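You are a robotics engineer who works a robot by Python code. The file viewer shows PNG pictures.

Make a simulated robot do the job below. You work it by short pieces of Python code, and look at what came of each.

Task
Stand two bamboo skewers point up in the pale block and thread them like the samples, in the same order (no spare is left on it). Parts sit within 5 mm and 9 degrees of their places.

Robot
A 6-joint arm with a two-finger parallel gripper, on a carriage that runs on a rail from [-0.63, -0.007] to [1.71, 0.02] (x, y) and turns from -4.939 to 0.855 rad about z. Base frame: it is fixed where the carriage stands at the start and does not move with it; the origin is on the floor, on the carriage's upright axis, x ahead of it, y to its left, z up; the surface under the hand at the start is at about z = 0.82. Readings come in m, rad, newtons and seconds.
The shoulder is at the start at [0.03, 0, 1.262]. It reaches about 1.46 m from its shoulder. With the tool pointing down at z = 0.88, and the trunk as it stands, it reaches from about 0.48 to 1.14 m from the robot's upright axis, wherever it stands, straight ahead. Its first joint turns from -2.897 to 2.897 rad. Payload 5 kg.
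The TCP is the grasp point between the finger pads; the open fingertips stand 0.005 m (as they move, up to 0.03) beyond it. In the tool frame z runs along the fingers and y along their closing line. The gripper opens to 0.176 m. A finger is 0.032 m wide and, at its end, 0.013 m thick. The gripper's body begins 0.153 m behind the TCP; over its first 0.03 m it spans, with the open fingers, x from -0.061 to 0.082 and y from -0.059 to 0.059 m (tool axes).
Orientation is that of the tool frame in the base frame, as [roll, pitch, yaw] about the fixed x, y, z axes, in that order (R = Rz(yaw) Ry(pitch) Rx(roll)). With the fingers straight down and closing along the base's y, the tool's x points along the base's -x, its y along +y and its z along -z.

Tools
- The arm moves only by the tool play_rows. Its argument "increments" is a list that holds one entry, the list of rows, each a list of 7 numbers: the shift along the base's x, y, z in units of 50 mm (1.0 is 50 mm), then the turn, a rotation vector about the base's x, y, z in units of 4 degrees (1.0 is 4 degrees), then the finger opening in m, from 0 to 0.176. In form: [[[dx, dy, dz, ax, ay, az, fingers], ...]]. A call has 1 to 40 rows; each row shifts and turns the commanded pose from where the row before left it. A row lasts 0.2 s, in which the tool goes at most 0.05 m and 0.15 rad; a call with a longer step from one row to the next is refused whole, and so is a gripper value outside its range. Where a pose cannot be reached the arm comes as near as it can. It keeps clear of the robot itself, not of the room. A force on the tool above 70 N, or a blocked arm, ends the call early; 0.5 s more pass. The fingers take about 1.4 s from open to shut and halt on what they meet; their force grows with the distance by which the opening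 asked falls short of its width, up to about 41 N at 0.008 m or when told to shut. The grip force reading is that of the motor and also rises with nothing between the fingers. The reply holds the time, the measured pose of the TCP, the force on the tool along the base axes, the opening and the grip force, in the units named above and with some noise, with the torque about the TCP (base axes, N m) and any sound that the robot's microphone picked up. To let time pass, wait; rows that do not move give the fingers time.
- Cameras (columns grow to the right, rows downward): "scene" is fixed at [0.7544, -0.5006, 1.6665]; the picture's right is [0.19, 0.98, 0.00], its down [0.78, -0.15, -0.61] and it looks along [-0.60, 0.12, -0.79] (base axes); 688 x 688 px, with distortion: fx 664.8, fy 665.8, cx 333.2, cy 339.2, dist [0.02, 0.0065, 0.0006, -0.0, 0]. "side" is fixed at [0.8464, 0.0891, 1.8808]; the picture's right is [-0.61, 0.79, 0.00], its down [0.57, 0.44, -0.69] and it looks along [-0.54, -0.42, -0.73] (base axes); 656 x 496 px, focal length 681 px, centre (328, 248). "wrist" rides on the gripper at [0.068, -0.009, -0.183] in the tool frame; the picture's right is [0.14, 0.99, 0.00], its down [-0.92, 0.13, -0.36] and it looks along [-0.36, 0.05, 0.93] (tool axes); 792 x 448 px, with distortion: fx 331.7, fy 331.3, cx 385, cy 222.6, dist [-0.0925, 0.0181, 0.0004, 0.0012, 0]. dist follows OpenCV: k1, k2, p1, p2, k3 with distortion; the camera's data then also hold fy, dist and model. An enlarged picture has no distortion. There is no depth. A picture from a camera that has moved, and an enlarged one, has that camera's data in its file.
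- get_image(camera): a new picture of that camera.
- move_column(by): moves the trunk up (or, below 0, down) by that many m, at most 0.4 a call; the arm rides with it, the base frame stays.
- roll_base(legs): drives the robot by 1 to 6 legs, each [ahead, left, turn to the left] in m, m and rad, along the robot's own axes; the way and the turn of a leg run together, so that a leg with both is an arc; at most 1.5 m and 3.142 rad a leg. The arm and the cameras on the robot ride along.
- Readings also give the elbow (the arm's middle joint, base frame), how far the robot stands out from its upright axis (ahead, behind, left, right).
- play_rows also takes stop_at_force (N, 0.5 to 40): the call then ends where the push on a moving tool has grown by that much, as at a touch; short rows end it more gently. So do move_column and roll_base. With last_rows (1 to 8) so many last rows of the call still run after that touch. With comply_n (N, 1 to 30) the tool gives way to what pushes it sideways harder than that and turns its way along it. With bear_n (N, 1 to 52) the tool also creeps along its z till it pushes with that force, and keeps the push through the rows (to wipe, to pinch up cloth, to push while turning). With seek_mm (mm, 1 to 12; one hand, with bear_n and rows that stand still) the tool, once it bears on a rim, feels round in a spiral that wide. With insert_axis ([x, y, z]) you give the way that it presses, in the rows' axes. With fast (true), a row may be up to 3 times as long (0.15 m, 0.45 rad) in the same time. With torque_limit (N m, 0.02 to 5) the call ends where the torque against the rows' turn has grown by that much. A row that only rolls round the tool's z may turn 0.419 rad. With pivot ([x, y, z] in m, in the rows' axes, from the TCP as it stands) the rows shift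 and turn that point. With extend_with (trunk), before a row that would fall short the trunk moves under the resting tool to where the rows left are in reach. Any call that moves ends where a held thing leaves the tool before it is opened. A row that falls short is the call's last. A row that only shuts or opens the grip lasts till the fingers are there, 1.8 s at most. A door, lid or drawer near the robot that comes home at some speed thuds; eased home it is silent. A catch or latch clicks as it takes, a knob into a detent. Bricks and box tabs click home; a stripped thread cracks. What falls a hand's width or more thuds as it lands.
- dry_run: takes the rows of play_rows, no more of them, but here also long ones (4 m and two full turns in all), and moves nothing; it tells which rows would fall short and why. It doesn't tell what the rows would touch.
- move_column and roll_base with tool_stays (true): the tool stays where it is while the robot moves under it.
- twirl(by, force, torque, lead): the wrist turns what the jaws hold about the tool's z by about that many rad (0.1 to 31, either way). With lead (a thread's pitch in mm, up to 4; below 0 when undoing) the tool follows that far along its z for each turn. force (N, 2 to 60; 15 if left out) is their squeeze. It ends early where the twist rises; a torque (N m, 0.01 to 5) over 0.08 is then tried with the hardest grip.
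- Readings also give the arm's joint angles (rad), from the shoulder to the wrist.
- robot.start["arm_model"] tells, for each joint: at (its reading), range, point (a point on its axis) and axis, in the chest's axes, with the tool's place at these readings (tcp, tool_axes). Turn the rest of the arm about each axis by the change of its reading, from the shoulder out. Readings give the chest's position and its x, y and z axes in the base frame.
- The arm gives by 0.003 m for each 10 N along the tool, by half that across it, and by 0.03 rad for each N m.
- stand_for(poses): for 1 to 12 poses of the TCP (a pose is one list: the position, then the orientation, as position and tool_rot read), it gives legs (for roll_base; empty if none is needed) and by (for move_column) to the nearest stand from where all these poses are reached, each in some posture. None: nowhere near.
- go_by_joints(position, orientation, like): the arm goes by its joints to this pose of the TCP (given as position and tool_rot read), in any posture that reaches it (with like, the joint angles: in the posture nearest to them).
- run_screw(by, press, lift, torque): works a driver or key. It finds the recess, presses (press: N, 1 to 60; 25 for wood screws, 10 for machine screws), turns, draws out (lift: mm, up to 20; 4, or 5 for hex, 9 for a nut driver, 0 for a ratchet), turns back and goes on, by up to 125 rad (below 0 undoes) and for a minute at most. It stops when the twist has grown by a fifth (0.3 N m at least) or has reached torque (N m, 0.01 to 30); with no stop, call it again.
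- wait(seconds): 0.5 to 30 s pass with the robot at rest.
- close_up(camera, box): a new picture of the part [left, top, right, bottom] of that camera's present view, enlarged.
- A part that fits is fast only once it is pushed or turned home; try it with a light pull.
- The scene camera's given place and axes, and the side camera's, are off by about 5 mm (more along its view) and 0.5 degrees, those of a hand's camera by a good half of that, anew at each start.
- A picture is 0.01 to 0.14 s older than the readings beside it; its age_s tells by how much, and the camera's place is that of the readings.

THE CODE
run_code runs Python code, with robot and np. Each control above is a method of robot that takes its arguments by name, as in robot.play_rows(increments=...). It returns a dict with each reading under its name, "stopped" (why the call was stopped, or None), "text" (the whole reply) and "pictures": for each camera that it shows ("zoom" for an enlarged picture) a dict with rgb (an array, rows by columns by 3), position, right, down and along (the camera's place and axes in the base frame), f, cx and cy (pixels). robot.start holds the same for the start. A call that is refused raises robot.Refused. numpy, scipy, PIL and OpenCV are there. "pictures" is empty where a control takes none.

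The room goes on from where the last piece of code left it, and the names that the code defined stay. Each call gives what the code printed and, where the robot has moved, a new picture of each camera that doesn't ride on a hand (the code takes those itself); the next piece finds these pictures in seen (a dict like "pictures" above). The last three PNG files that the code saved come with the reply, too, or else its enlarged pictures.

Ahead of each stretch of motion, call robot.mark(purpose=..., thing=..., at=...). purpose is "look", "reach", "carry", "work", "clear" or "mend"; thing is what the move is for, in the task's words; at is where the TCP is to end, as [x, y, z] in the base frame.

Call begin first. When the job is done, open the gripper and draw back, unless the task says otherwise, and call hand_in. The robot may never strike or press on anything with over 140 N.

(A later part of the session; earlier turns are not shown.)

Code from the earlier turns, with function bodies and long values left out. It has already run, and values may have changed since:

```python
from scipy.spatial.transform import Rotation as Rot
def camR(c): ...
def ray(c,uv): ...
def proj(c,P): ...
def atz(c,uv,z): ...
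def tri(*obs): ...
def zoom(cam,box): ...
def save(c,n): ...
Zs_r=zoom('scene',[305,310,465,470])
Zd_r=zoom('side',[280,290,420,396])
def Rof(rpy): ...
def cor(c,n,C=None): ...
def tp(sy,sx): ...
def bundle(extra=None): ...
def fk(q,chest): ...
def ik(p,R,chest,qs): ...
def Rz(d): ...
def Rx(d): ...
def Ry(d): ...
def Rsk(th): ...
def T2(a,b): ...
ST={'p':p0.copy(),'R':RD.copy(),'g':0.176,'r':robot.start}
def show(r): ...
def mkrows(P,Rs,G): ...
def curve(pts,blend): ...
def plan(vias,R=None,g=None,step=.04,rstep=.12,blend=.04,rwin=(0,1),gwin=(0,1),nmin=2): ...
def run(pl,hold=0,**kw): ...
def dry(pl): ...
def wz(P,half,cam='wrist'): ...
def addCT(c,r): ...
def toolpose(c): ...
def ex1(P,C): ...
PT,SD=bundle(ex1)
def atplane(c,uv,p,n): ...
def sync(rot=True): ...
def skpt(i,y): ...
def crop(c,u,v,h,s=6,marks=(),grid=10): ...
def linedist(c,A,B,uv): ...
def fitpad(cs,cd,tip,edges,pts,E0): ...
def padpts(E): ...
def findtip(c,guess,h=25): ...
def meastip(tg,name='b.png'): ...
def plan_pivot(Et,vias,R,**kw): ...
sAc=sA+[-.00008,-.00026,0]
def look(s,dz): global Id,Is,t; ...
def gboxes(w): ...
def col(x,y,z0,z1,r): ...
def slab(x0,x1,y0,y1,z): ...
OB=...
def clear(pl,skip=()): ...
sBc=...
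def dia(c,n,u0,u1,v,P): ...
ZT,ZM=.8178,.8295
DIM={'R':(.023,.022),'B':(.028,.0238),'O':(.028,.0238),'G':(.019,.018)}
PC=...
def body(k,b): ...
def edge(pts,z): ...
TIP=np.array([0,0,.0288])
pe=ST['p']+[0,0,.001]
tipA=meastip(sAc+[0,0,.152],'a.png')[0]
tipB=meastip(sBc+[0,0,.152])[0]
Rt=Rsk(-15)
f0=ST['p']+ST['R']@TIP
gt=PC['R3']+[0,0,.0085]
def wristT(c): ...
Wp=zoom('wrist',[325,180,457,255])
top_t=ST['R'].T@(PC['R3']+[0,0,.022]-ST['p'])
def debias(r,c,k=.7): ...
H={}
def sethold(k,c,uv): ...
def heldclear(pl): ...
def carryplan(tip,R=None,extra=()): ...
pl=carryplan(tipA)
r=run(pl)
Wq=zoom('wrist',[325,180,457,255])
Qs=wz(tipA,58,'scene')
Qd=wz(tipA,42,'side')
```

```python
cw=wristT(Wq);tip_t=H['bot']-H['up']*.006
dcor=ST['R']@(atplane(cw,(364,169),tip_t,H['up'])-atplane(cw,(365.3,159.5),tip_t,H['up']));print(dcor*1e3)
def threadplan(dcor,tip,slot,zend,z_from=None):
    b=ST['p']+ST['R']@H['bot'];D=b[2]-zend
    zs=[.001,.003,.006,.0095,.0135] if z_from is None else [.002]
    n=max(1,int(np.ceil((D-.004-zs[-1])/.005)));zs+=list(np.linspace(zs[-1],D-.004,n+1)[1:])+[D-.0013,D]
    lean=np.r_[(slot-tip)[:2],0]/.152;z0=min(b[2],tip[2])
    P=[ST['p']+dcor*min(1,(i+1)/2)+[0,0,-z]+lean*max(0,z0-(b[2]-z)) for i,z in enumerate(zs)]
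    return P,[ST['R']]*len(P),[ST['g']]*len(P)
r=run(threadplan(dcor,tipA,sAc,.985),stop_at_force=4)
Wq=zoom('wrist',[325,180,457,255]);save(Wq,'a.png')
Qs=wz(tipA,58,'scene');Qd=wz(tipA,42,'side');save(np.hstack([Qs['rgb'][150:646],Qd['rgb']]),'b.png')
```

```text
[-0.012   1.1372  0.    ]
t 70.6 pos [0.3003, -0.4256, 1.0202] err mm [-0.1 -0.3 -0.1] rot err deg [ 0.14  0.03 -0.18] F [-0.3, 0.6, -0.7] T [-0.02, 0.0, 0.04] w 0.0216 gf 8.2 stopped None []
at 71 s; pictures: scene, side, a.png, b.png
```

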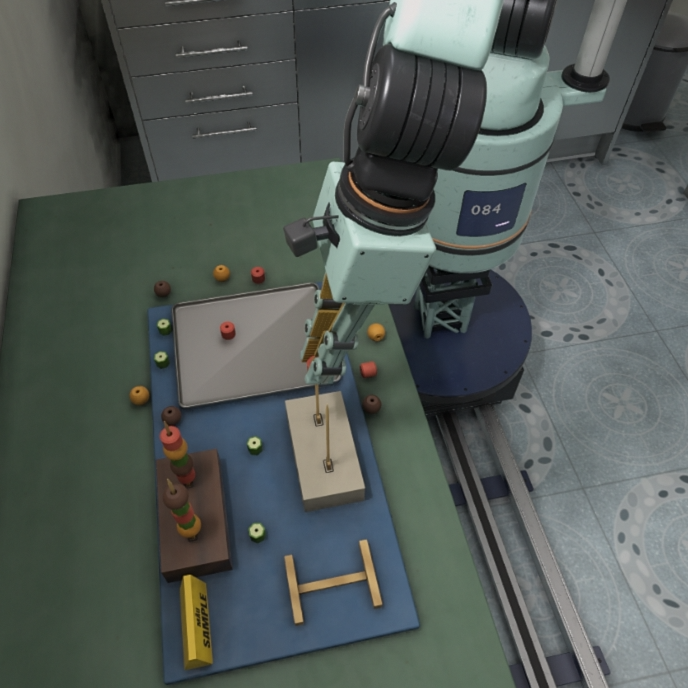

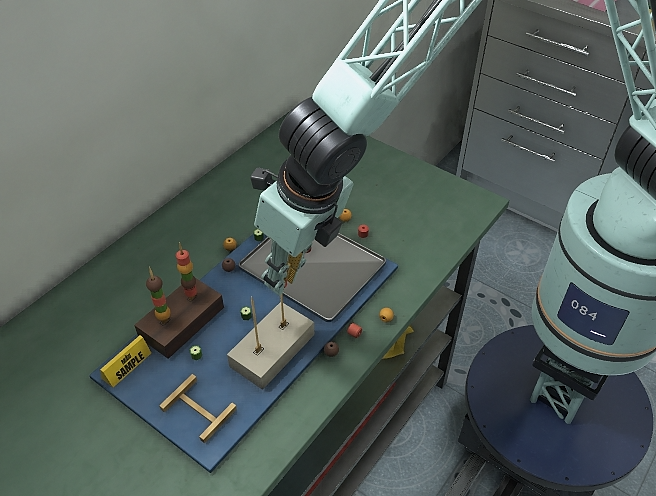

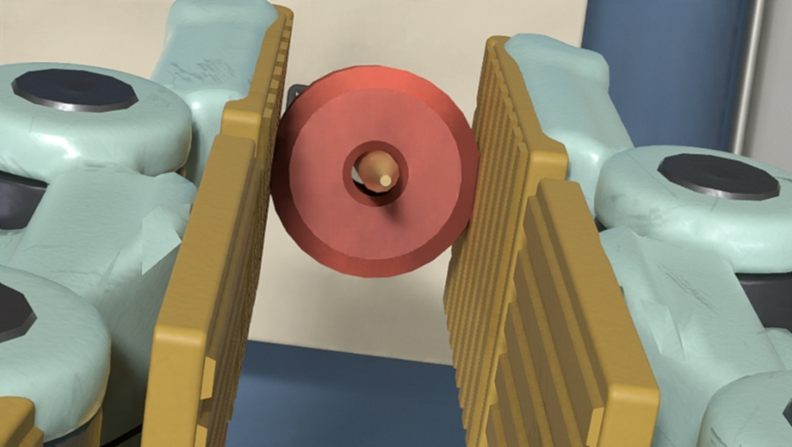

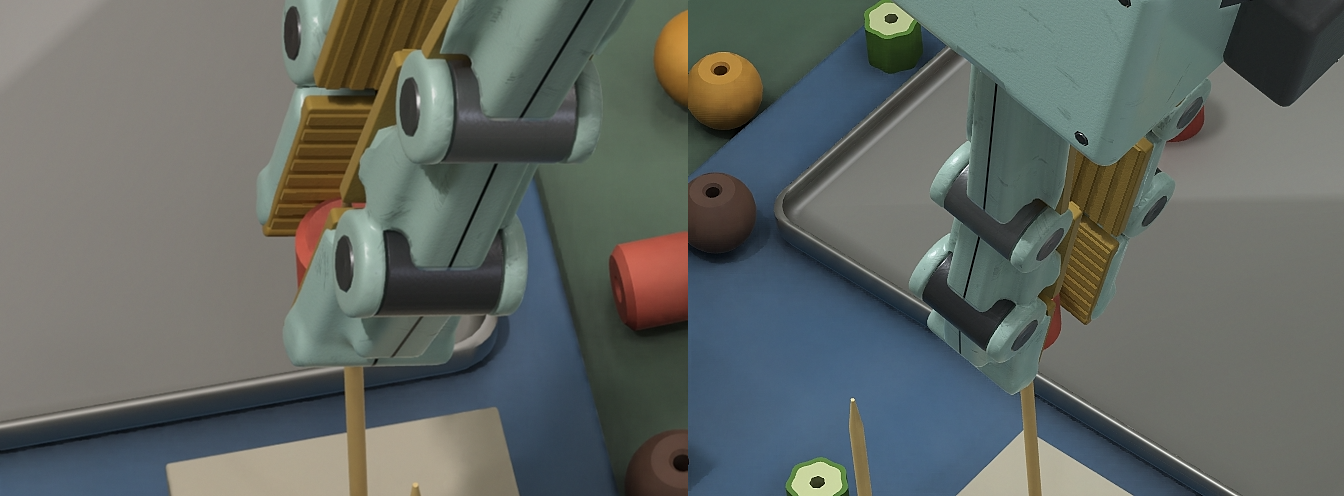

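```python
ZSH=.8842
pl=threadplan(np.array([-.0002,-.0001,0]),tipA,sAc,ZSH+.0012,z_from=1);print(len(pl[0]),clear(pl))
r=run(pl,stop_at_force=4)
Wq=zoom('wrist',[325,180,457,255]);save(Wq,'a.png')
if not r['stopped']:
    robot.mark(purpose='clear',thing='red piece',at=[float(x) for x in ST['p']+[0,.04,.02]])
    r=run(([ST['p']],[ST['R']],[.038]))
    Wq2=zoom('wrist',[325,180,457,255]);save(Wq2,'c.png')
Qs=wz(sAc+[0,0,.03],58,'scene');Qd=wz(sAc+[0,0,.03],42,'side');save(np.hstack([Qs['rgb'][100:596],Qd['rgb']]),'b.png')
```

```text
22 {'block': (18.4, 22), 'skA': (6.9, 14), 'skB': (19.3, 22)}
t 75.4 pos [0.3002, -0.4246, 0.9206] err mm [-0.1  0.4 -0.1] rot err deg [ 0.02  0.03 -0.18] F [0.4, -0.4, 0.3] T [0.0, -0.01, 0.0] w 0.0216 gf 8.4 stopped None []
t 76.2 pos [0.3002, -0.4246, 0.9206] err mm [-0.1  0.4 -0.1] rot err deg [ 0.02  0.03 -0.18] F [0.7, 0.3, -0.3] T [0.01, 0.01, 0.01] w 0.038 gf 0.2 stopped None []
at 76 s; pictures: scene, side, a.png, c.png, b.png
```

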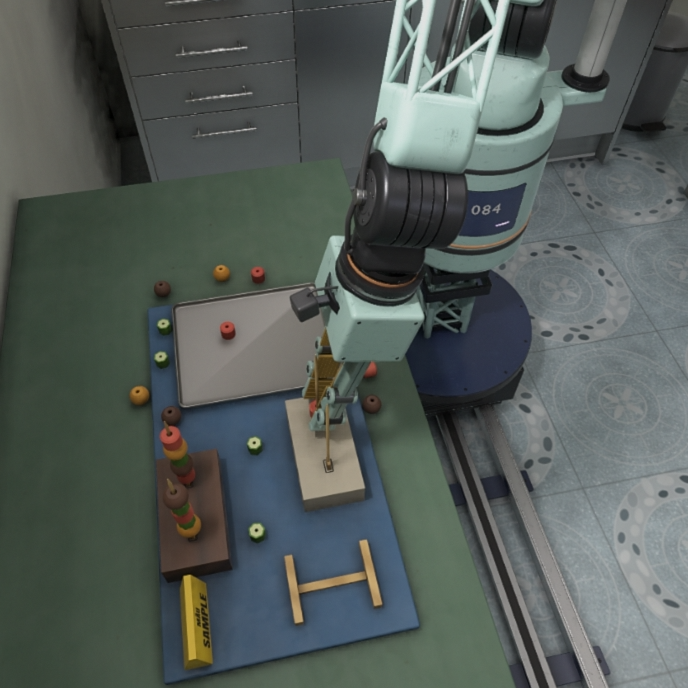

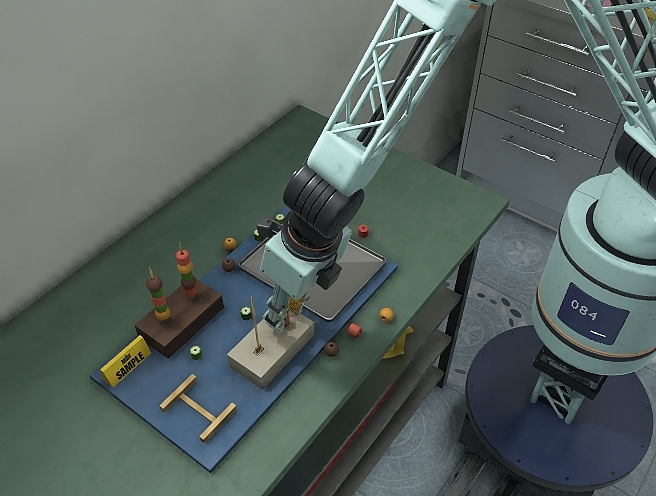

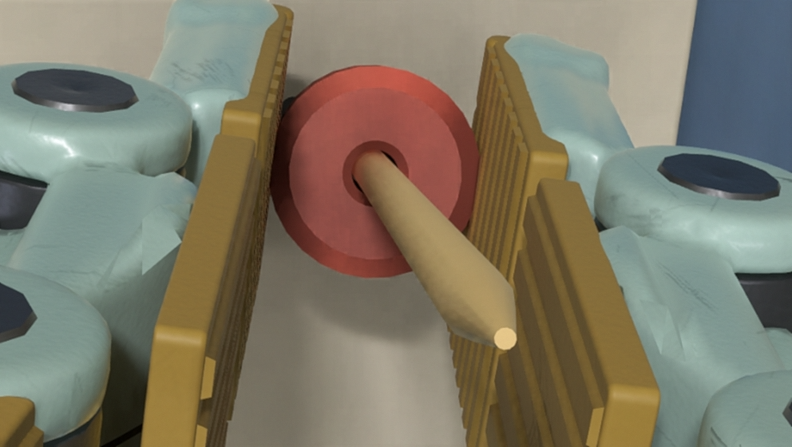

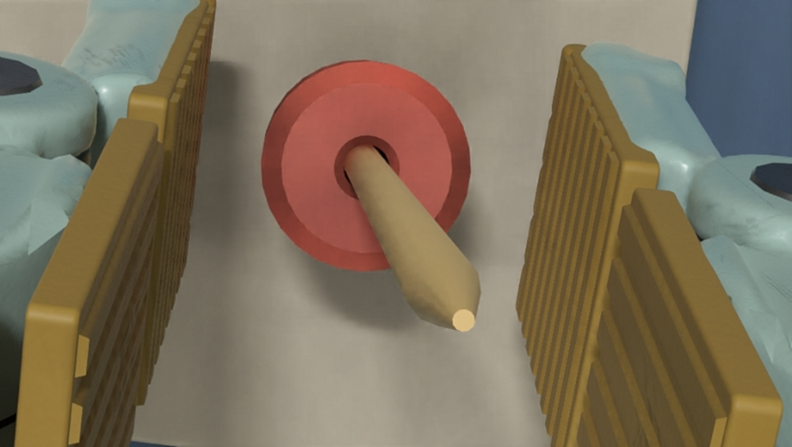

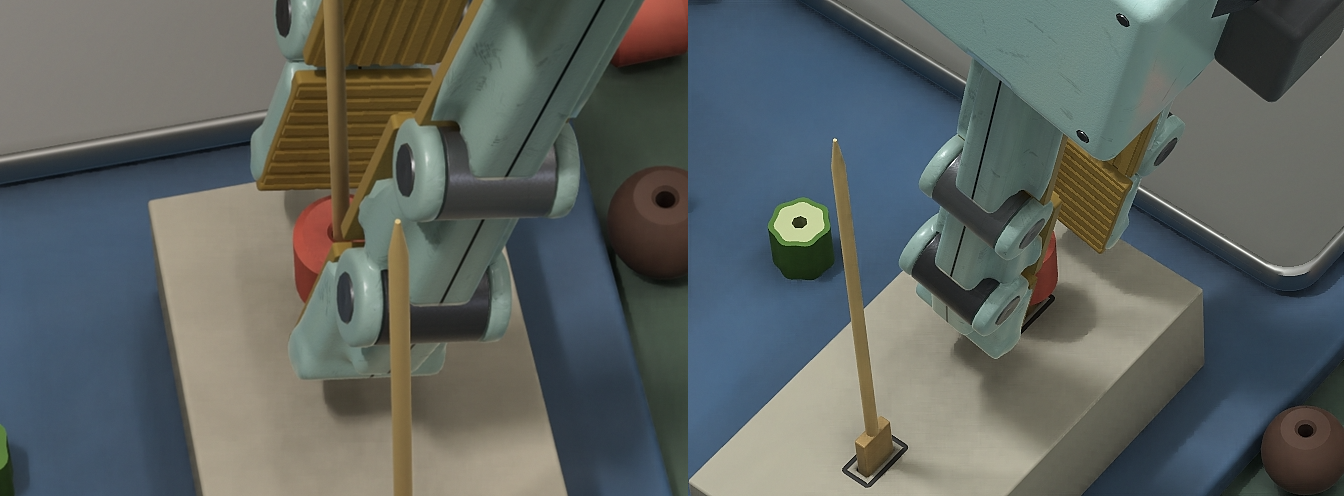

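```python
STACK={'A':ZSH,'B':ZSH};SL={'A':sAc,'B':sBc}
def placed(s):
    OB['on'+s+H['k']]=body(H['k'],np.r_[SL[s][:2],STACK[s]]);STACK[s]+=H['h']
placed('A')
_wT=wristT
def wristT(c):
    d=_wT(c);d['position']=d['position']+[.0008,0,0];return d
f0=ST['p']+ST['R']@TIP
gt=PC['B3']+[0,.003,.0068]
pl=plan_pivot(TIP,[f0+[0,.05,.008],gt-Rt[:,2]*.07,gt],Rt,blend=[.02,.03],step=.025)
cl=clear(pl);print(len(pl[0]),cl,dry(pl))
def grip(k,g):
    global Wp,r
    if not r['stopped'] and np.linalg.norm(r['contact_force'])<2.5:
        r=run(([ST['p']],[ST['R']],[g]))
    Wp=zoom('wrist',[325,180,457,255]);addCT(Wp,r);save(Wp,'a.png');print('wrist pose err',(toolpose(Wp)[0]-ST['p'])*1e3)
    debias(r,Wp,.6)
    uv=proj(wristT(Wp),ST['R'].T@(PC[k]+[0,0,DIM[k[0]][1]]-ST['p']));print('expected',uv);save(crop(Wp,*uv,85,4,[uv],grid=20),'c.png')
if min(v[0] for v in cl.values())>1.5:
    robot.mark(purpose='reach',thing='brown piece',at=[float(x) for x in pl[0][-1]])
    r=run(pl);grip('B3',.024)
    tipA,e=meastip(sAc+[0,0,.152]);print((tipA-sAc)*1e3,e)
```

```text
10 {'block': (18.8, 1), 'skA': (16.2, 1), 'B3': (5.0, 10), 'R4': (8.6, 10), 'skB': (19.5, 1), 'matedge': (2.5, 10), 'tray': (20.9, 10), 'onAR3': (7.1, 1)} every row is in reach
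t 78.6 pos [0.2651, -0.3375, 0.8536] err mm [-1.  -0.7  1.2] rot err deg [-0.01  0.14 -0.08] F [-1.4, -0.8, 0.3] T [-0.01, -0.03, 0.01] w 0.038 gf 0.1 stopped None []
t 79.3 pos [0.2652, -0.3376, 0.8534] err mm [-0.9 -0.8  1. ] rot err deg [-0.01  0.14 -0.08] F [0.1, 0.8, 0.3] T [0.02, -0.01, 0.03] w 0.0278 gf 15.4 stopped None []
wrist pose err [ 0.0187 -0.6856  0.3514]
expected [380.1726 142.8638]
[  0.1408  -0.5314 152.3239] [0.08, 0.08]
at 79 s; pictures: scene, side, a.png, c.png, b.png
```

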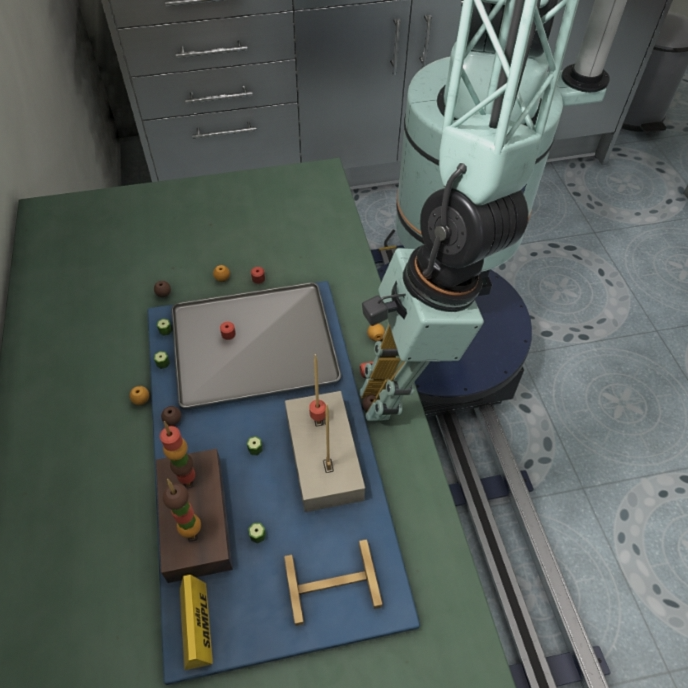

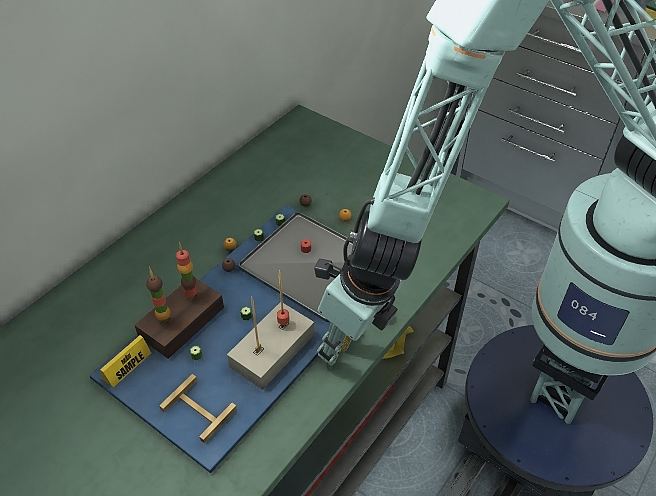

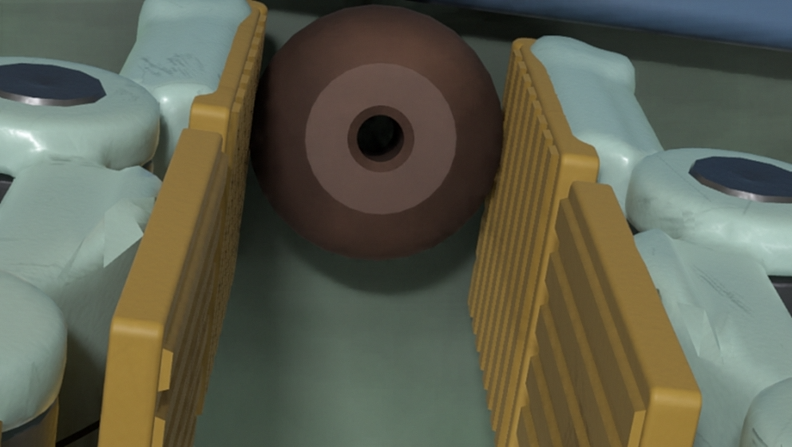

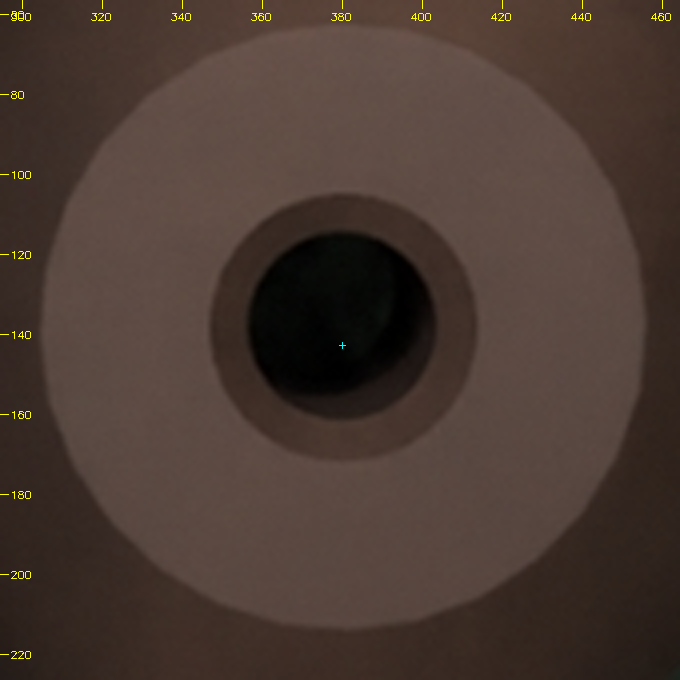

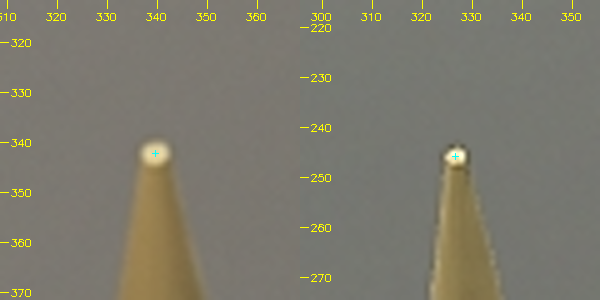

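```python
DIM['B']=DIM['O']=(.028,.0232)
NAME={'R':'red piece','B':'brown piece','G':'green piece','O':'orange piece'}
def carry(s,tip,R=None,extra=()):
    global Wq,r,uvE
    pl=carryplan(tip,R,extra);cl=clear(pl);hc=heldclear(pl);dr=dry(pl);print(len(pl[0]),cl,hc,dr)
    if min([v[0] for v in cl.values()]+[9])<1 or 'every row' not in dr: print('NOT RUN');return
    robot.mark(purpose='carry',thing=NAME[H['k'][0]],at=[float(x) for x in np.r_[SL[s][:2],STACK[s]]-pl[1][-1]@H['bot']])
    r=run(pl)
    Wq=zoom('wrist',[325,180,457,255]);addCT(Wq,r);save(Wq,'a.png');print('wrist pose err',(toolpose(Wq)[0]-ST['p'])*1e3)
    uvE=proj(wristT(Wq),H['bot']-H['up']*.006);print('tip if aligned',uvE,'hole foot',proj(wristT(Wq),H['bot']))
    save(crop(Wq,*H['uv'],50,7,[uvE,H['uv']]),'c.png')
sethold('B3',Wp,(380.5,138.2));carry('A',tipA)
```

```text
held B3 top in tool [ 7.043  -0.2707 14.1191] moved [ 0.0013 -0.4545 -0.    ]
13 {'block': (30.5, 3), 'skA': (15.5, 13), 'R4': (14.8, 1), 'matedge': (2.4, 1), 'tray': (22.2, 2)} {'matedge': (1.0, 2), 'skA': (3.9, 13)} every row is in reach
t 82.4 pos [0.299, -0.4193, 1.0641] err mm [-1.5  2.8  0.7] rot err deg [-0.03  0.06 -0.  ] F [-0.4, 0.1, 0.1] T [0.0, 0.0, 0.03] w 0.0278 gf 14.8 stopped None []
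wrist pose err [-0.9792  1.6995 -0.6187]
tip if aligned [368.5894 126.1295] hole foot [370.8448 128.4954]
at 82 s; pictures: scene, side, a.png, c.png
```

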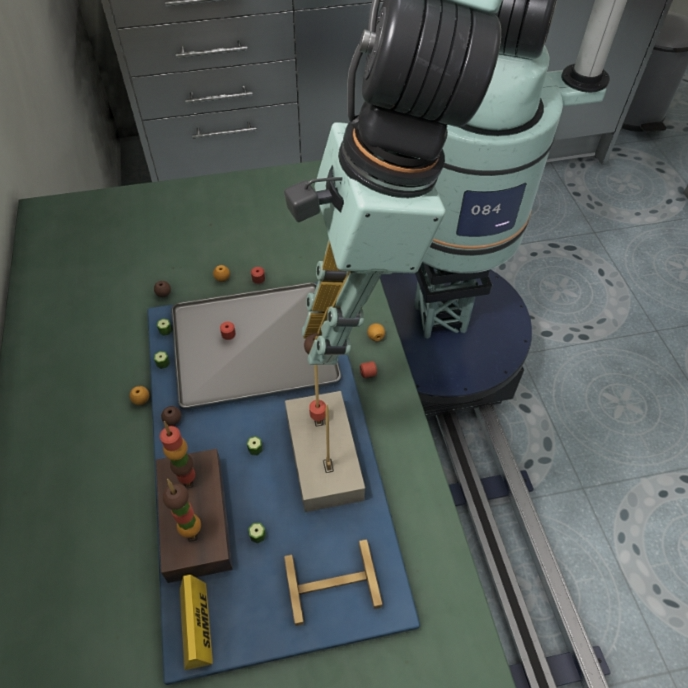

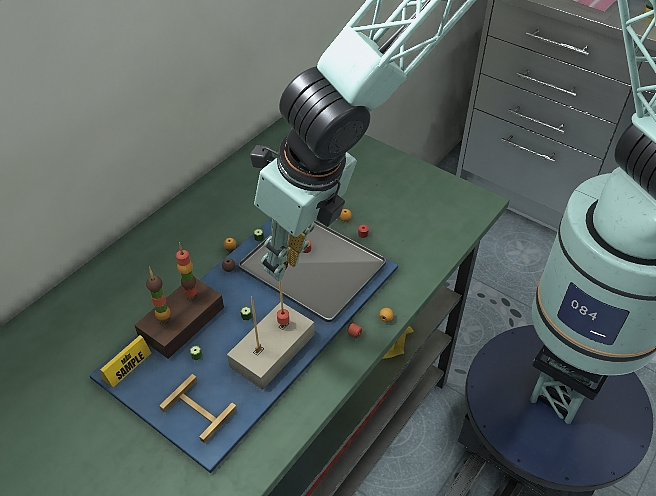

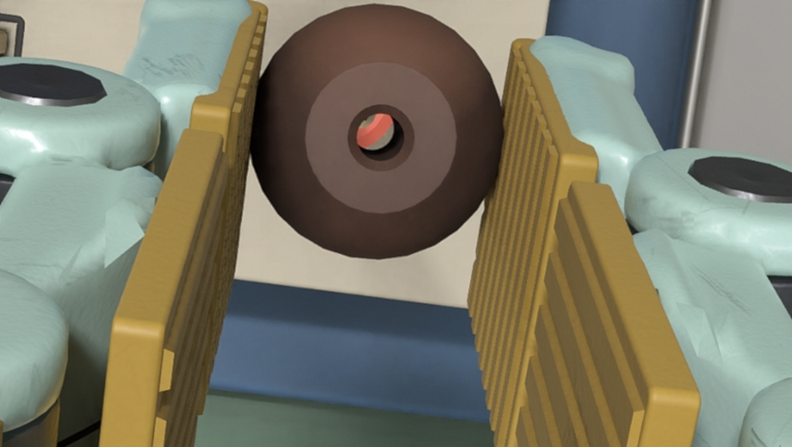

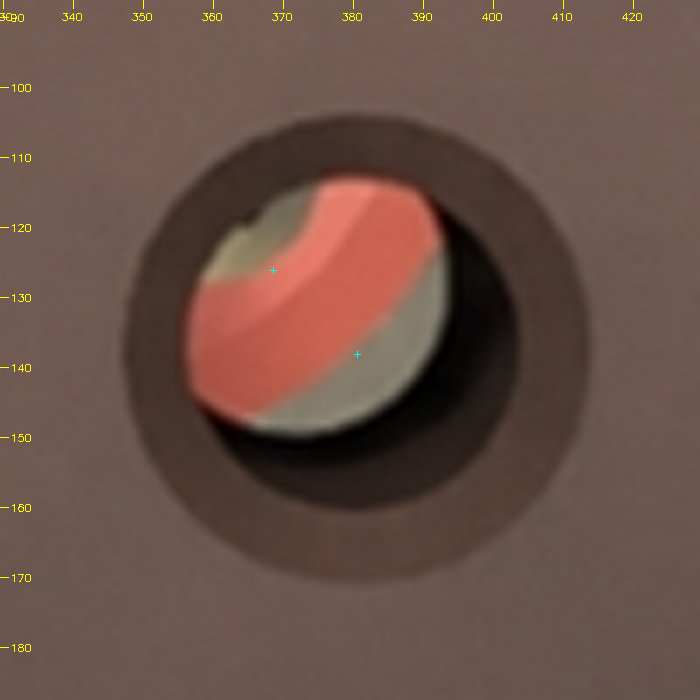

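```python
Wq2=zoom('wrist',[325,180,457,255]);u,v=H['uv'].astype(int)
df=np.abs(Wq2['rgb'][v-25:v+25,u-25:u+25].astype(float)-Wq['rgb'][v-25:v+25,u-25:u+25]).mean();print('change',df,(toolpose(Wq2)[0]-ST['p'])*1e3)
def thread(s,tip,uvtip=None,dcor=None,gopen=.038):
    global r,Wq
    if dcor is None:
        tt=H['bot']-H['up']*.006;dcor=ST['R']@(atplane(wristT(Wq),uvtip,tt,H['up'])-tt)
    print('dcor',dcor*1e3)
    r=run(threadplan(dcor,tip,SL[s],STACK[s]+.0015),stop_at_force=4.5)
    Wq=zoom('wrist',[325,180,457,255]);ims=[Wq['rgb']]
    if not r['stopped']:
        ST['p']=ST['p']-np.r_[(ST['p']+ST['R']@H['bot']-SL[s])[:2],0]*.5
        robot.mark(purpose='clear',thing=NAME[H['k'][0]],at=[float(x) for x in ST['p']])
        r=run(([ST['p']],[ST['R']],[gopen]));placed(s)
        ims.append(zoom('wrist',[325,180,457,255])['rgb'])
    save(np.vstack(ims),'a.png')
    P=np.r_[SL[s][:2],STACK[s]];save(np.hstack([wz(P,58,'scene')['rgb'][100:596],wz(P,42,'side')['rgb']]),'b.png')
if df<4: thread('A',tipA,(363.3,116.5))
else: save(crop(Wq2,*H['uv'],50,7,[uvE,H['uv']]),'c.png')
```

```text
change 4.129733333333333 [-0.9792  1.6995 -0.6187]
at 82 s; pictures: c.png
```

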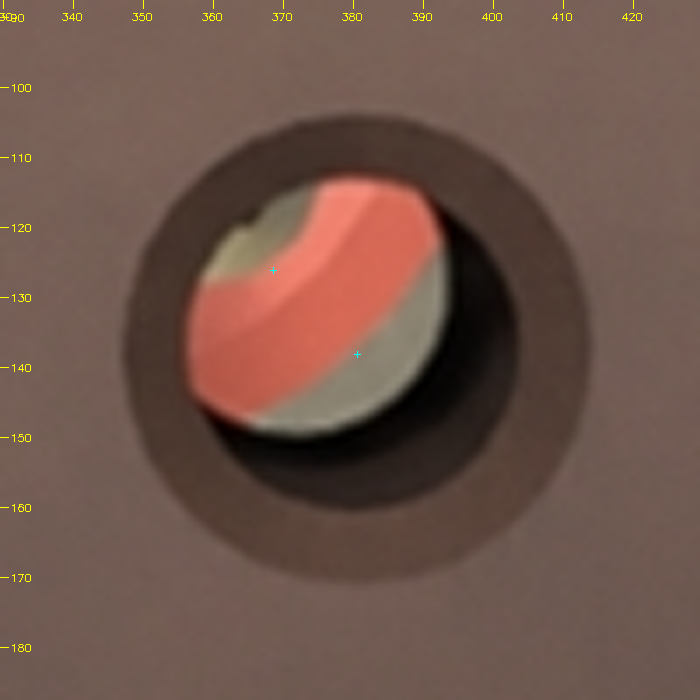

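```python
thread('A',tipA,(363.3,116.5))
```

```text
dcor [ 0.7801 -1.0374 -0.    ]
t 88.3 pos [0.3002, -0.423, 0.9434] err mm [-1.  -0.2  0.7] rot err deg [ 0.09  0.07 -0.12] F [-0.2, 0.6, 0.0] T [0.01, 0.0, 0.0] w 0.0278 gf 15.2 stopped None []
t 88.8 pos [0.3022, -0.4229, 0.9439] err mm [ 1.4 -0.7  1.2] rot err deg [-0.03  0.01 -0.1 ] F [-0.5, -0.1, 0.2] T [0.01, 0.0, -0.04] w 0.0376 gf 0.0 stopped None []
at 89 s; pictures: scene, side, a.png, b.png
```

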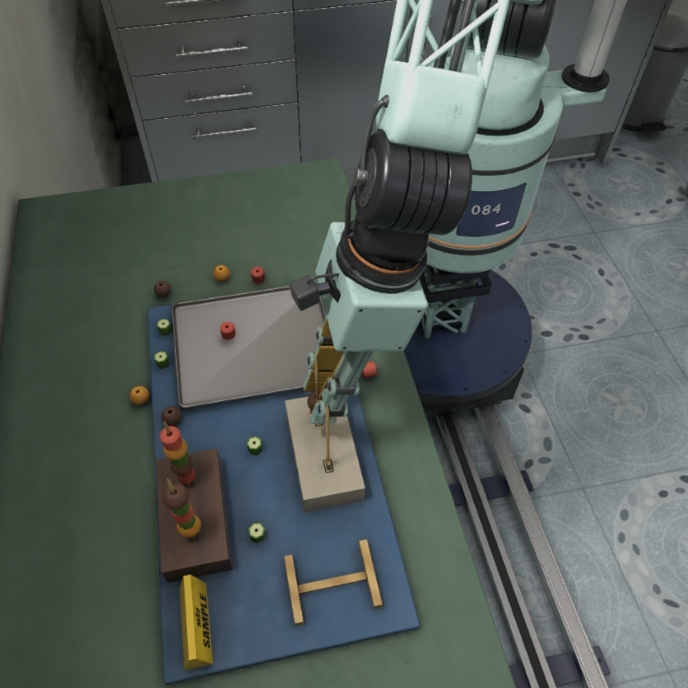

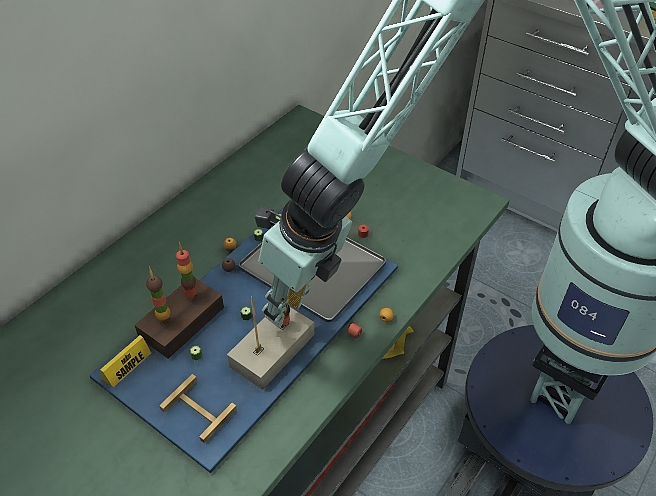

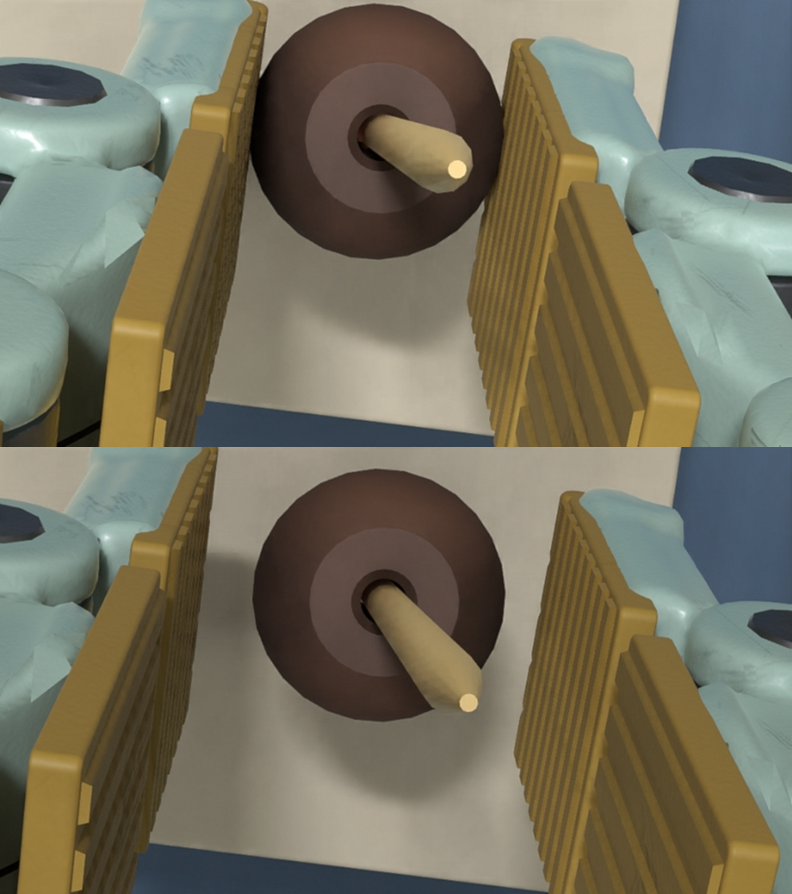

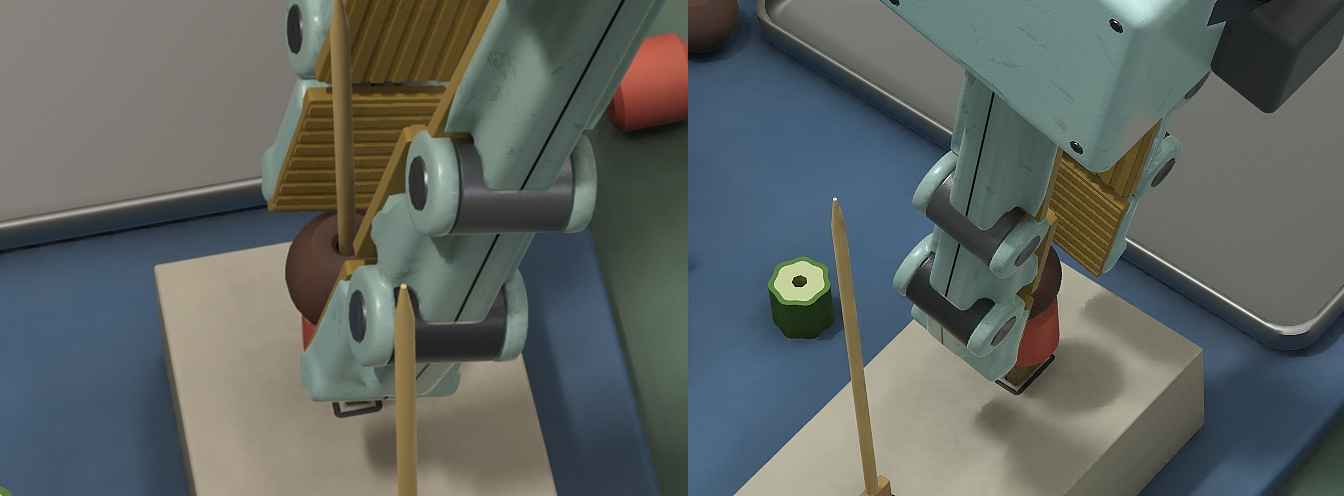

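```python
def Rty(yaw,tilt=16): return Rz(yaw-90)@Rsk(-tilt)
def static(k,yaw,g,off=0,zt=.0072):
    R=Rty(yaw);xh=R[:,0].copy();xh[2]=0;xh/=np.linalg.norm(xh)
    gt=PC[k]+[0,0,zt]-xh*off;sv=dict(ST);ST.update(p=gt-R@TIP,R=R,g=g)
    c=clear(([ST['p']],[R],[g]),skip=(k,));ST.update(sv);return sorted([(v[0],n) for n,v in c.items()])[:3]
for k,g in(('G3',.031),('G4',.031),('G2',.031),('O2',.038),('O1',.038),('B2',.038),('B1',.038),('R1',.034),('R2',.034)):
    print(k)
    for yaw in(-45,-20,0,20,45,70,90,110,135): print('   ',yaw,static(k,yaw,g))
```

```text
G3
    -45 [(-2.5, 'sampleA'), (8.5, 'sblock'), (12.0, 'block')]
    -20 [(0.0, 'sblock'), (2.4, 'sampleA'), (6.9, 'block')]
    0 [(4.6, 'sblock'), (8.2, 'block'), (15.4, 'sampleB')]
    20 [(-1.2, 'skB'), (1.7, 'block'), (5.1, 'sblock')]
    45 [(-2.5, 'skB'), (0.0, 'block'), (3.5, 'skA')]
    70 [(-2.5, 'skA'), (-2.5, 'skB'), (7.2, 'block')]
    90 [(-2.5, 'skA'), (0.4, 'skB'), (18.4, 'block')]
    110 [(-2.5, 'skA'), (6.4, 'block'), (26.5, 'onAB3')]
    135 [(-2.5, 'skA'), (0.9, 'block'), (12.7, 'onAB3')]
G4
    -45 [(-12.8, 'sampleB'), (0.0, 'sblock'), (38.8, 'sampleA')]
    -20 [(0.0, 'sblock'), (3.9, 'sampleB'), (27.3, 'block')]
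    0 [(0.0, 'sblock'), (12.6, 'sampleB'), (21.0, 'block')]
    20 [(0.0, 'sblock'), (12.1, 'sampleB'), (22.7, 'block')]
    45 [(0.0, 'sblock'), (14.7, 'block'), (25.3, 'sampleB')]
    70 [(9.7, 'sblock'), (18.3, 'block'), (25.6, 'skB')]
    90 [(-2.5, 'skB'), (21.9, 'sblock'), (30.1, 'block')]
    110 [(-2.5, 'skB'), (8.9, 'sblock'), (22.3, 'skA')]
    135 [(-2.5, 'skB'), (0.0, 'sblock'), (21.5, 'sampleB')]
G2
    -45 [(0.0, 'tray'), (3.4, 'matedge'), (25.6, 'G1')]
    -20 [(0.0, 'tray'), (2.7, 'matedge'), (27.5, 'O2')]
    0 [(0.0, 'tray'), (2.8, 'matedge'), (20.2, 'O2')]
    20 [(0.0, 'tray'), (2.5, 'matedge'), (13.3, 'O2')]
    45 [(0.0, 'tray'), (6.0, 'matedge'), (18.9, 'O2')]
    70 [(0.0, 'tray'), (9.4, 'matedge'), (19.1, 'O2')]
    90 [(2.1, 'tray'), (12.0, 'matedge'), (15.7, 'G1')]
    110 [(0.0, 'tray'), (8.1, 'G1'), (9.4, 'matedge')]
    135 [(0.0, 'tray'), (5.9, 'matedge'), (14.6, 'G1')]
O2
    -45 [(0.0, 'matedge'), (9.9, 'B2'), (20.7, 'tray')]
    -20 [(0.0, 'matedge'), (1.9, 'B2'), (17.0, 'tray')]
    0 [(1.3, 'matedge'), (10.1, 'B2'), (11.2, 'tray')]
    20 [(0.0, 'matedge'), (5.5, 'tray'), (14.4, 'G2')]
    45 [(0.0, 'matedge'), (6.5, 'tray'), (8.3, 'G2')]
    70 [(0.0, 'matedge'), (5.1, 'G2'), (16.5, 'tray')]
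    90 [(0.0, 'matedge'), (1.4, 'G2'), (5.4, 'B2')]
    110 [(0.0, 'matedge'), (4.2, 'B2'), (13.8, 'G2')]
    135 [(0.0, 'matedge'), (6.3, 'tray'), (10.7, 'B2')]
O1
    -45 [(11.2, 'tray'), (13.2, 'matedge'), (15.1, 'R2')]
    -20 [(11.2, 'R2'), (19.0, 'matedge'), (21.4, 'tray')]
    0 [(5.1, 'R2'), (30.7, 'matedge'), (34.8, 'tray')]
    20 [(2.4, 'R2'), (18.8, 'matedge'), (21.3, 'tray')]
    45 [(11.1, 'tray'), (13.1, 'matedge'), (16.2, 'R2')]
    70 [(10.3, 'tray'), (12.9, 'matedge'), (26.5, 'R2')]
    90 [(15.5, 'matedge'), (16.5, 'tray'), (21.8, 'R2')]
    110 [(12.7, 'R2'), (18.5, 'matedge'), (20.5, 'tray')]
    135 [(2.3, 'R2'), (20.4, 'matedge'), (24.8, 'tray')]
B2
    -45 [(2.6, 'matedge'), (11.3, 'tray'), (22.7, 'O2')]
    -20 [(-3.0, 'sampleA'), (2.1, 'tray'), (2.5, 'matedge')]
    0 [(-7.0, 'sampleA'), (0.0, 'tray'), (2.5, 'matedge')]
    20 [(-7.0, 'sampleA'), (0.0, 'tray'), (3.4, 'matedge')]
    45 [(0.0, 'tray'), (1.2, 'sampleA'), (8.2, 'matedge')]
    70 [(0.0, 'tray'), (11.6, 'matedge'), (25.8, 'sblock')]
    90 [(0.0, 'tray'), (16.7, 'matedge'), (23.0, 'O2')]
    110 [(1.0, 'tray'), (11.6, 'matedge'), (20.5, 'O2')]
    135 [(8.3, 'matedge'), (9.5, 'tray'), (22.3, 'O2')]
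B1
    -45 [(2.6, 'matedge'), (6.5, 'tray'), (28.8, 'G1')]
    -20 [(6.5, 'tray'), (10.2, 'matedge')]
    0 [(17.5, 'matedge'), (19.8, 'tray')]
    20 [(10.0, 'matedge'), (27.7, 'tray')]
    45 [(2.6, 'matedge'), (24.7, 'tray'), (29.3, 'G1')]
    70 [(2.1, 'matedge'), (8.4, 'tray'), (28.9, 'G1')]
    90 [(3.1, 'tray'), (6.0, 'matedge'), (34.5, 'G1')]
    110 [(2.7, 'matedge'), (10.4, 'tray'), (33.2, 'G1')]
    135 [(4.7, 'matedge'), (15.3, 'tray')]
R1
    -45 [(38.9, 'tray')]
    -20 [(38.6, 'tray')]
    0 []
    20 []
    45 []
    70 []
    90 [(37.1, 'tray')]
    110 [(31.7, 'tray')]
    135 [(32.1, 'tray')]
R2
    -45 [(2.7, 'O1'), (3.2, 'tray'), (3.3, 'matedge')]
    -20 [(6.2, 'tray'), (10.2, 'matedge'), (11.6, 'O1')]
    0 [(14.9, 'O1'), (17.0, 'matedge'), (18.7, 'tray')]
    20 [(6.0, 'tray'), (10.0, 'matedge'), (14.5, 'O1')]
    45 [(3.1, 'tray'), (3.3, 'matedge'), (24.5, 'O1')]
    70 [(3.1, 'matedge'), (3.1, 'tray'), (34.0, 'O1')]
    90 [(3.5, 'tray'), (7.3, 'matedge'), (30.2, 'O1')]
    110 [(3.9, 'matedge'), (10.9, 'tray'), (21.3, 'O1')]
    135 [(5.3, 'matedge'), (13.7, 'O1'), (13.9, 'tray')]
at 89 s; pictures: none, as the robot has not moved
```

```python
GRIP={'R':.0188,'B':.0245,'O':.0245,'G':.015}
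def reach(k,yaw,g,vias,blend,off=0,zt=.0075,rwin=(.25,.85),hgt=.075,go=True,minc=2):
    global r,pl
    R=Rty(yaw);xh=R[:,0].copy();xh[2]=0;xh/=np.linalg.norm(xh)
    gt=PC[k]+[0,0,zt]-xh*off;f0=ST['p']+ST['R']@TIP
    pl=plan_pivot(TIP,[f0+v for v in vias]+[gt+[0,0,hgt],gt],R,g=g,blend=list(blend)+[min(.06,hgt*.55)],step=.035,rstep=.13,rwin=rwin,gwin=(.3,1))
    cl=clear(pl);dr=dry(pl);print(len(pl[0]),cl,dr)
    if not go or min(v[0] for v in cl.values())<minc or 'every row' not in dr: print('NOT RUN');return False
    robot.mark(purpose='reach',thing=NAME[k[0]],at=[float(x) for x in pl[0][-1]])
    r=run(pl);grip(k,GRIP[k[0]]);return True
if reach('G2',90,.031,[[0,.055,.015],[-.095,.04,.02]],[.025,.05],off=-.003):
    tipA,e=meastip(sAc+[0,0,.152]);print((tipA-sAc)*1e3,e)
```

```text
17 {'skA': (16.2, 1), 'O2': (16.4, 17), 'G1': (15.3, 17), 'G2': (6.0, 16), 'skB': (19.7, 1), 'matedge': (11.5, 17), 'tray': (5.1, 17), 'onAR3': (11.9, 1), 'onAB3': (4.8, 1)} every row is in reach
t 92.8 pos [0.1334, -0.6399, 0.866] err mm [-1.3 -1.   1.3] rot err deg [ 0.07 -0.09  0.04] F [0.7, 0.3, -0.2] T [-0.02, -0.01, -0.05] w 0.0308 gf 0.0 stopped None []
t 93.7 pos [0.1333, -0.64, 0.8659] err mm [-1.4 -1.1  1.2] rot err deg [ 0.07 -0.09  0.04] F [-0.2, 0.2, -0.4] T [0.01, -0.02, 0.0] w 0.0187 gf 13.4 stopped None []
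wrist pose err [-0.3278 -0.9575  2.0068]
expected [368.4511 195.1881]
[  0.1056  -0.0629 152.2381] [0.08, 0.08]
at 94 s; pictures: scene, side, a.png, c.png, b.png
```

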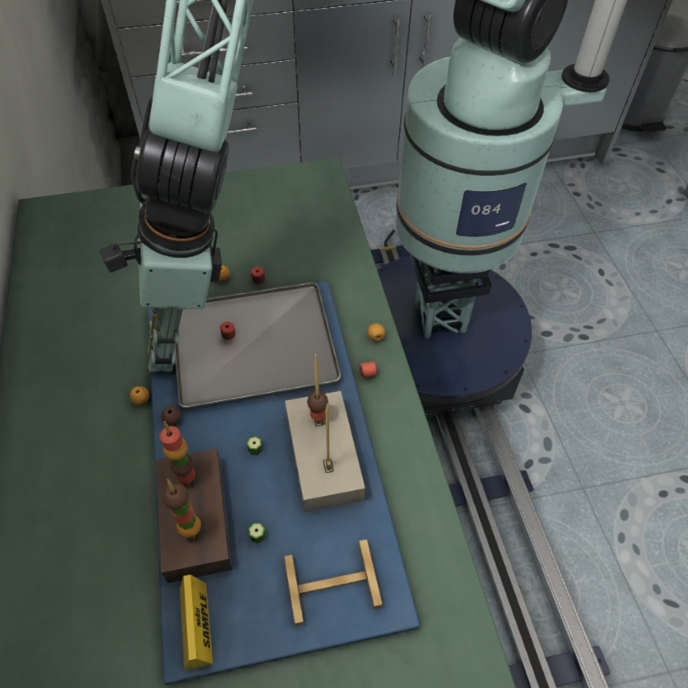

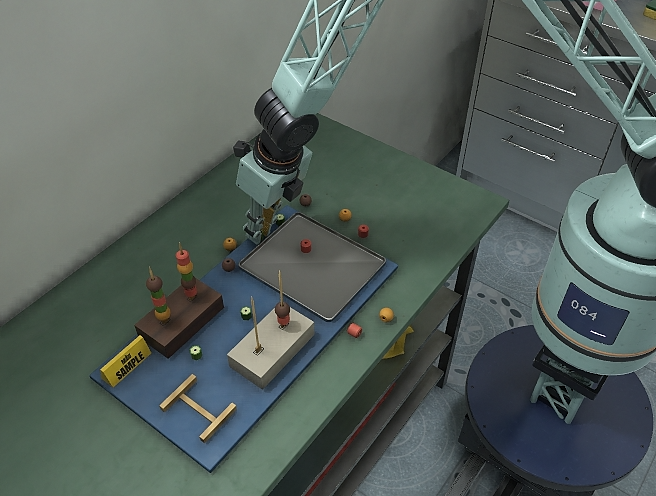

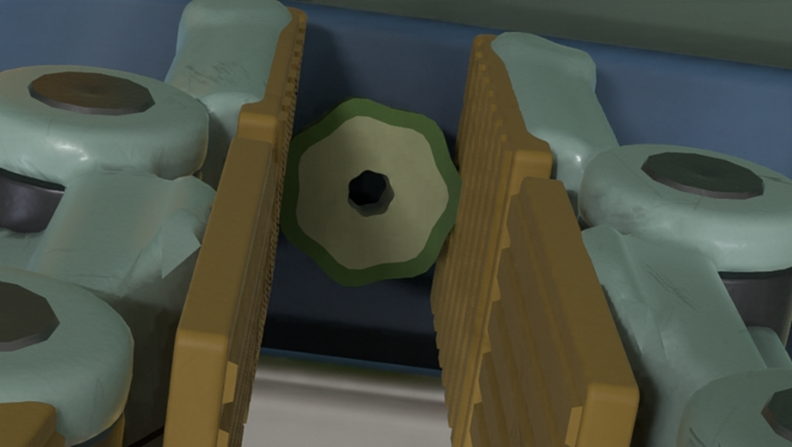

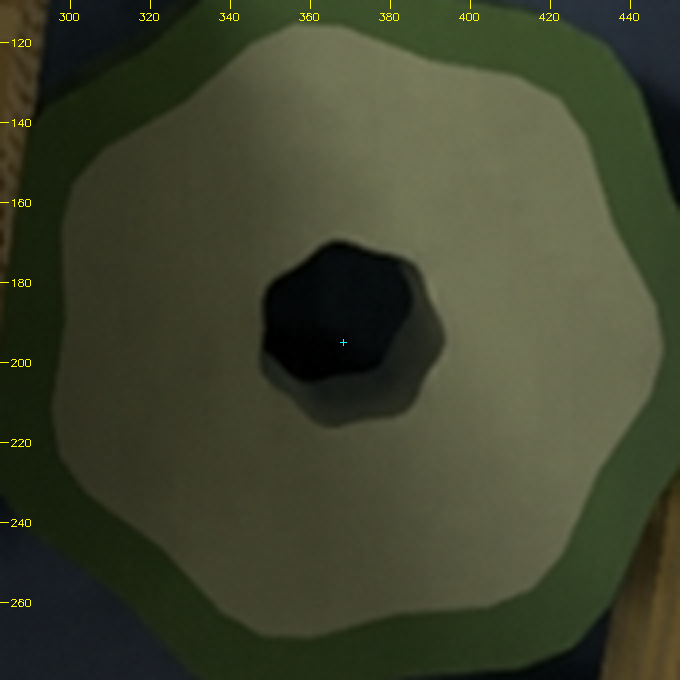

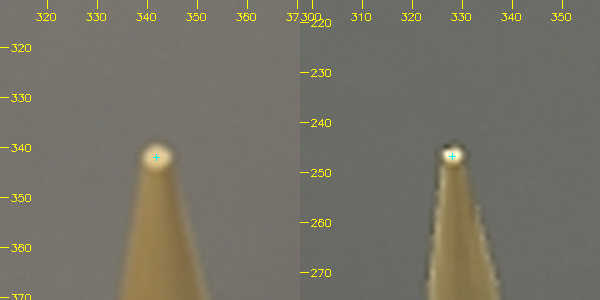

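```python
sethold('G2',Wp,(370,193));carry('A',tipA)
```

```text
held G2 top in tool [-0.5844 -0.3644 18.7112] moved [-0.1309 -0.2553 -0.    ]
16 {'skA': (12.4, 16), 'O2': (23.6, 1), 'G1': (22.8, 1), 'matedge': (14.1, 1), 'tray': (6.5, 1)} {'matedge': (9.8, 1), 'tray': (10.9, 1), 'skA': (3.8, 16)} every row is in reach
t 97.3 pos [0.3012, -0.4277, 1.0628] err mm [ 0.8 -0.1 -1.6] rot err deg [ 0.02 -0.02  0.03] F [-0.2, -0.2, -0.1] T [0.0, 0.03, -0.04] w 0.0187 gf 13.3 stopped None []
wrist pose err [ 0.2045 -0.4894 -0.9992]
tip if aligned [360.9312 180.5893] hole foot [362.9477 183.4783]
at 97 s; pictures: scene, side, a.png, c.png
```

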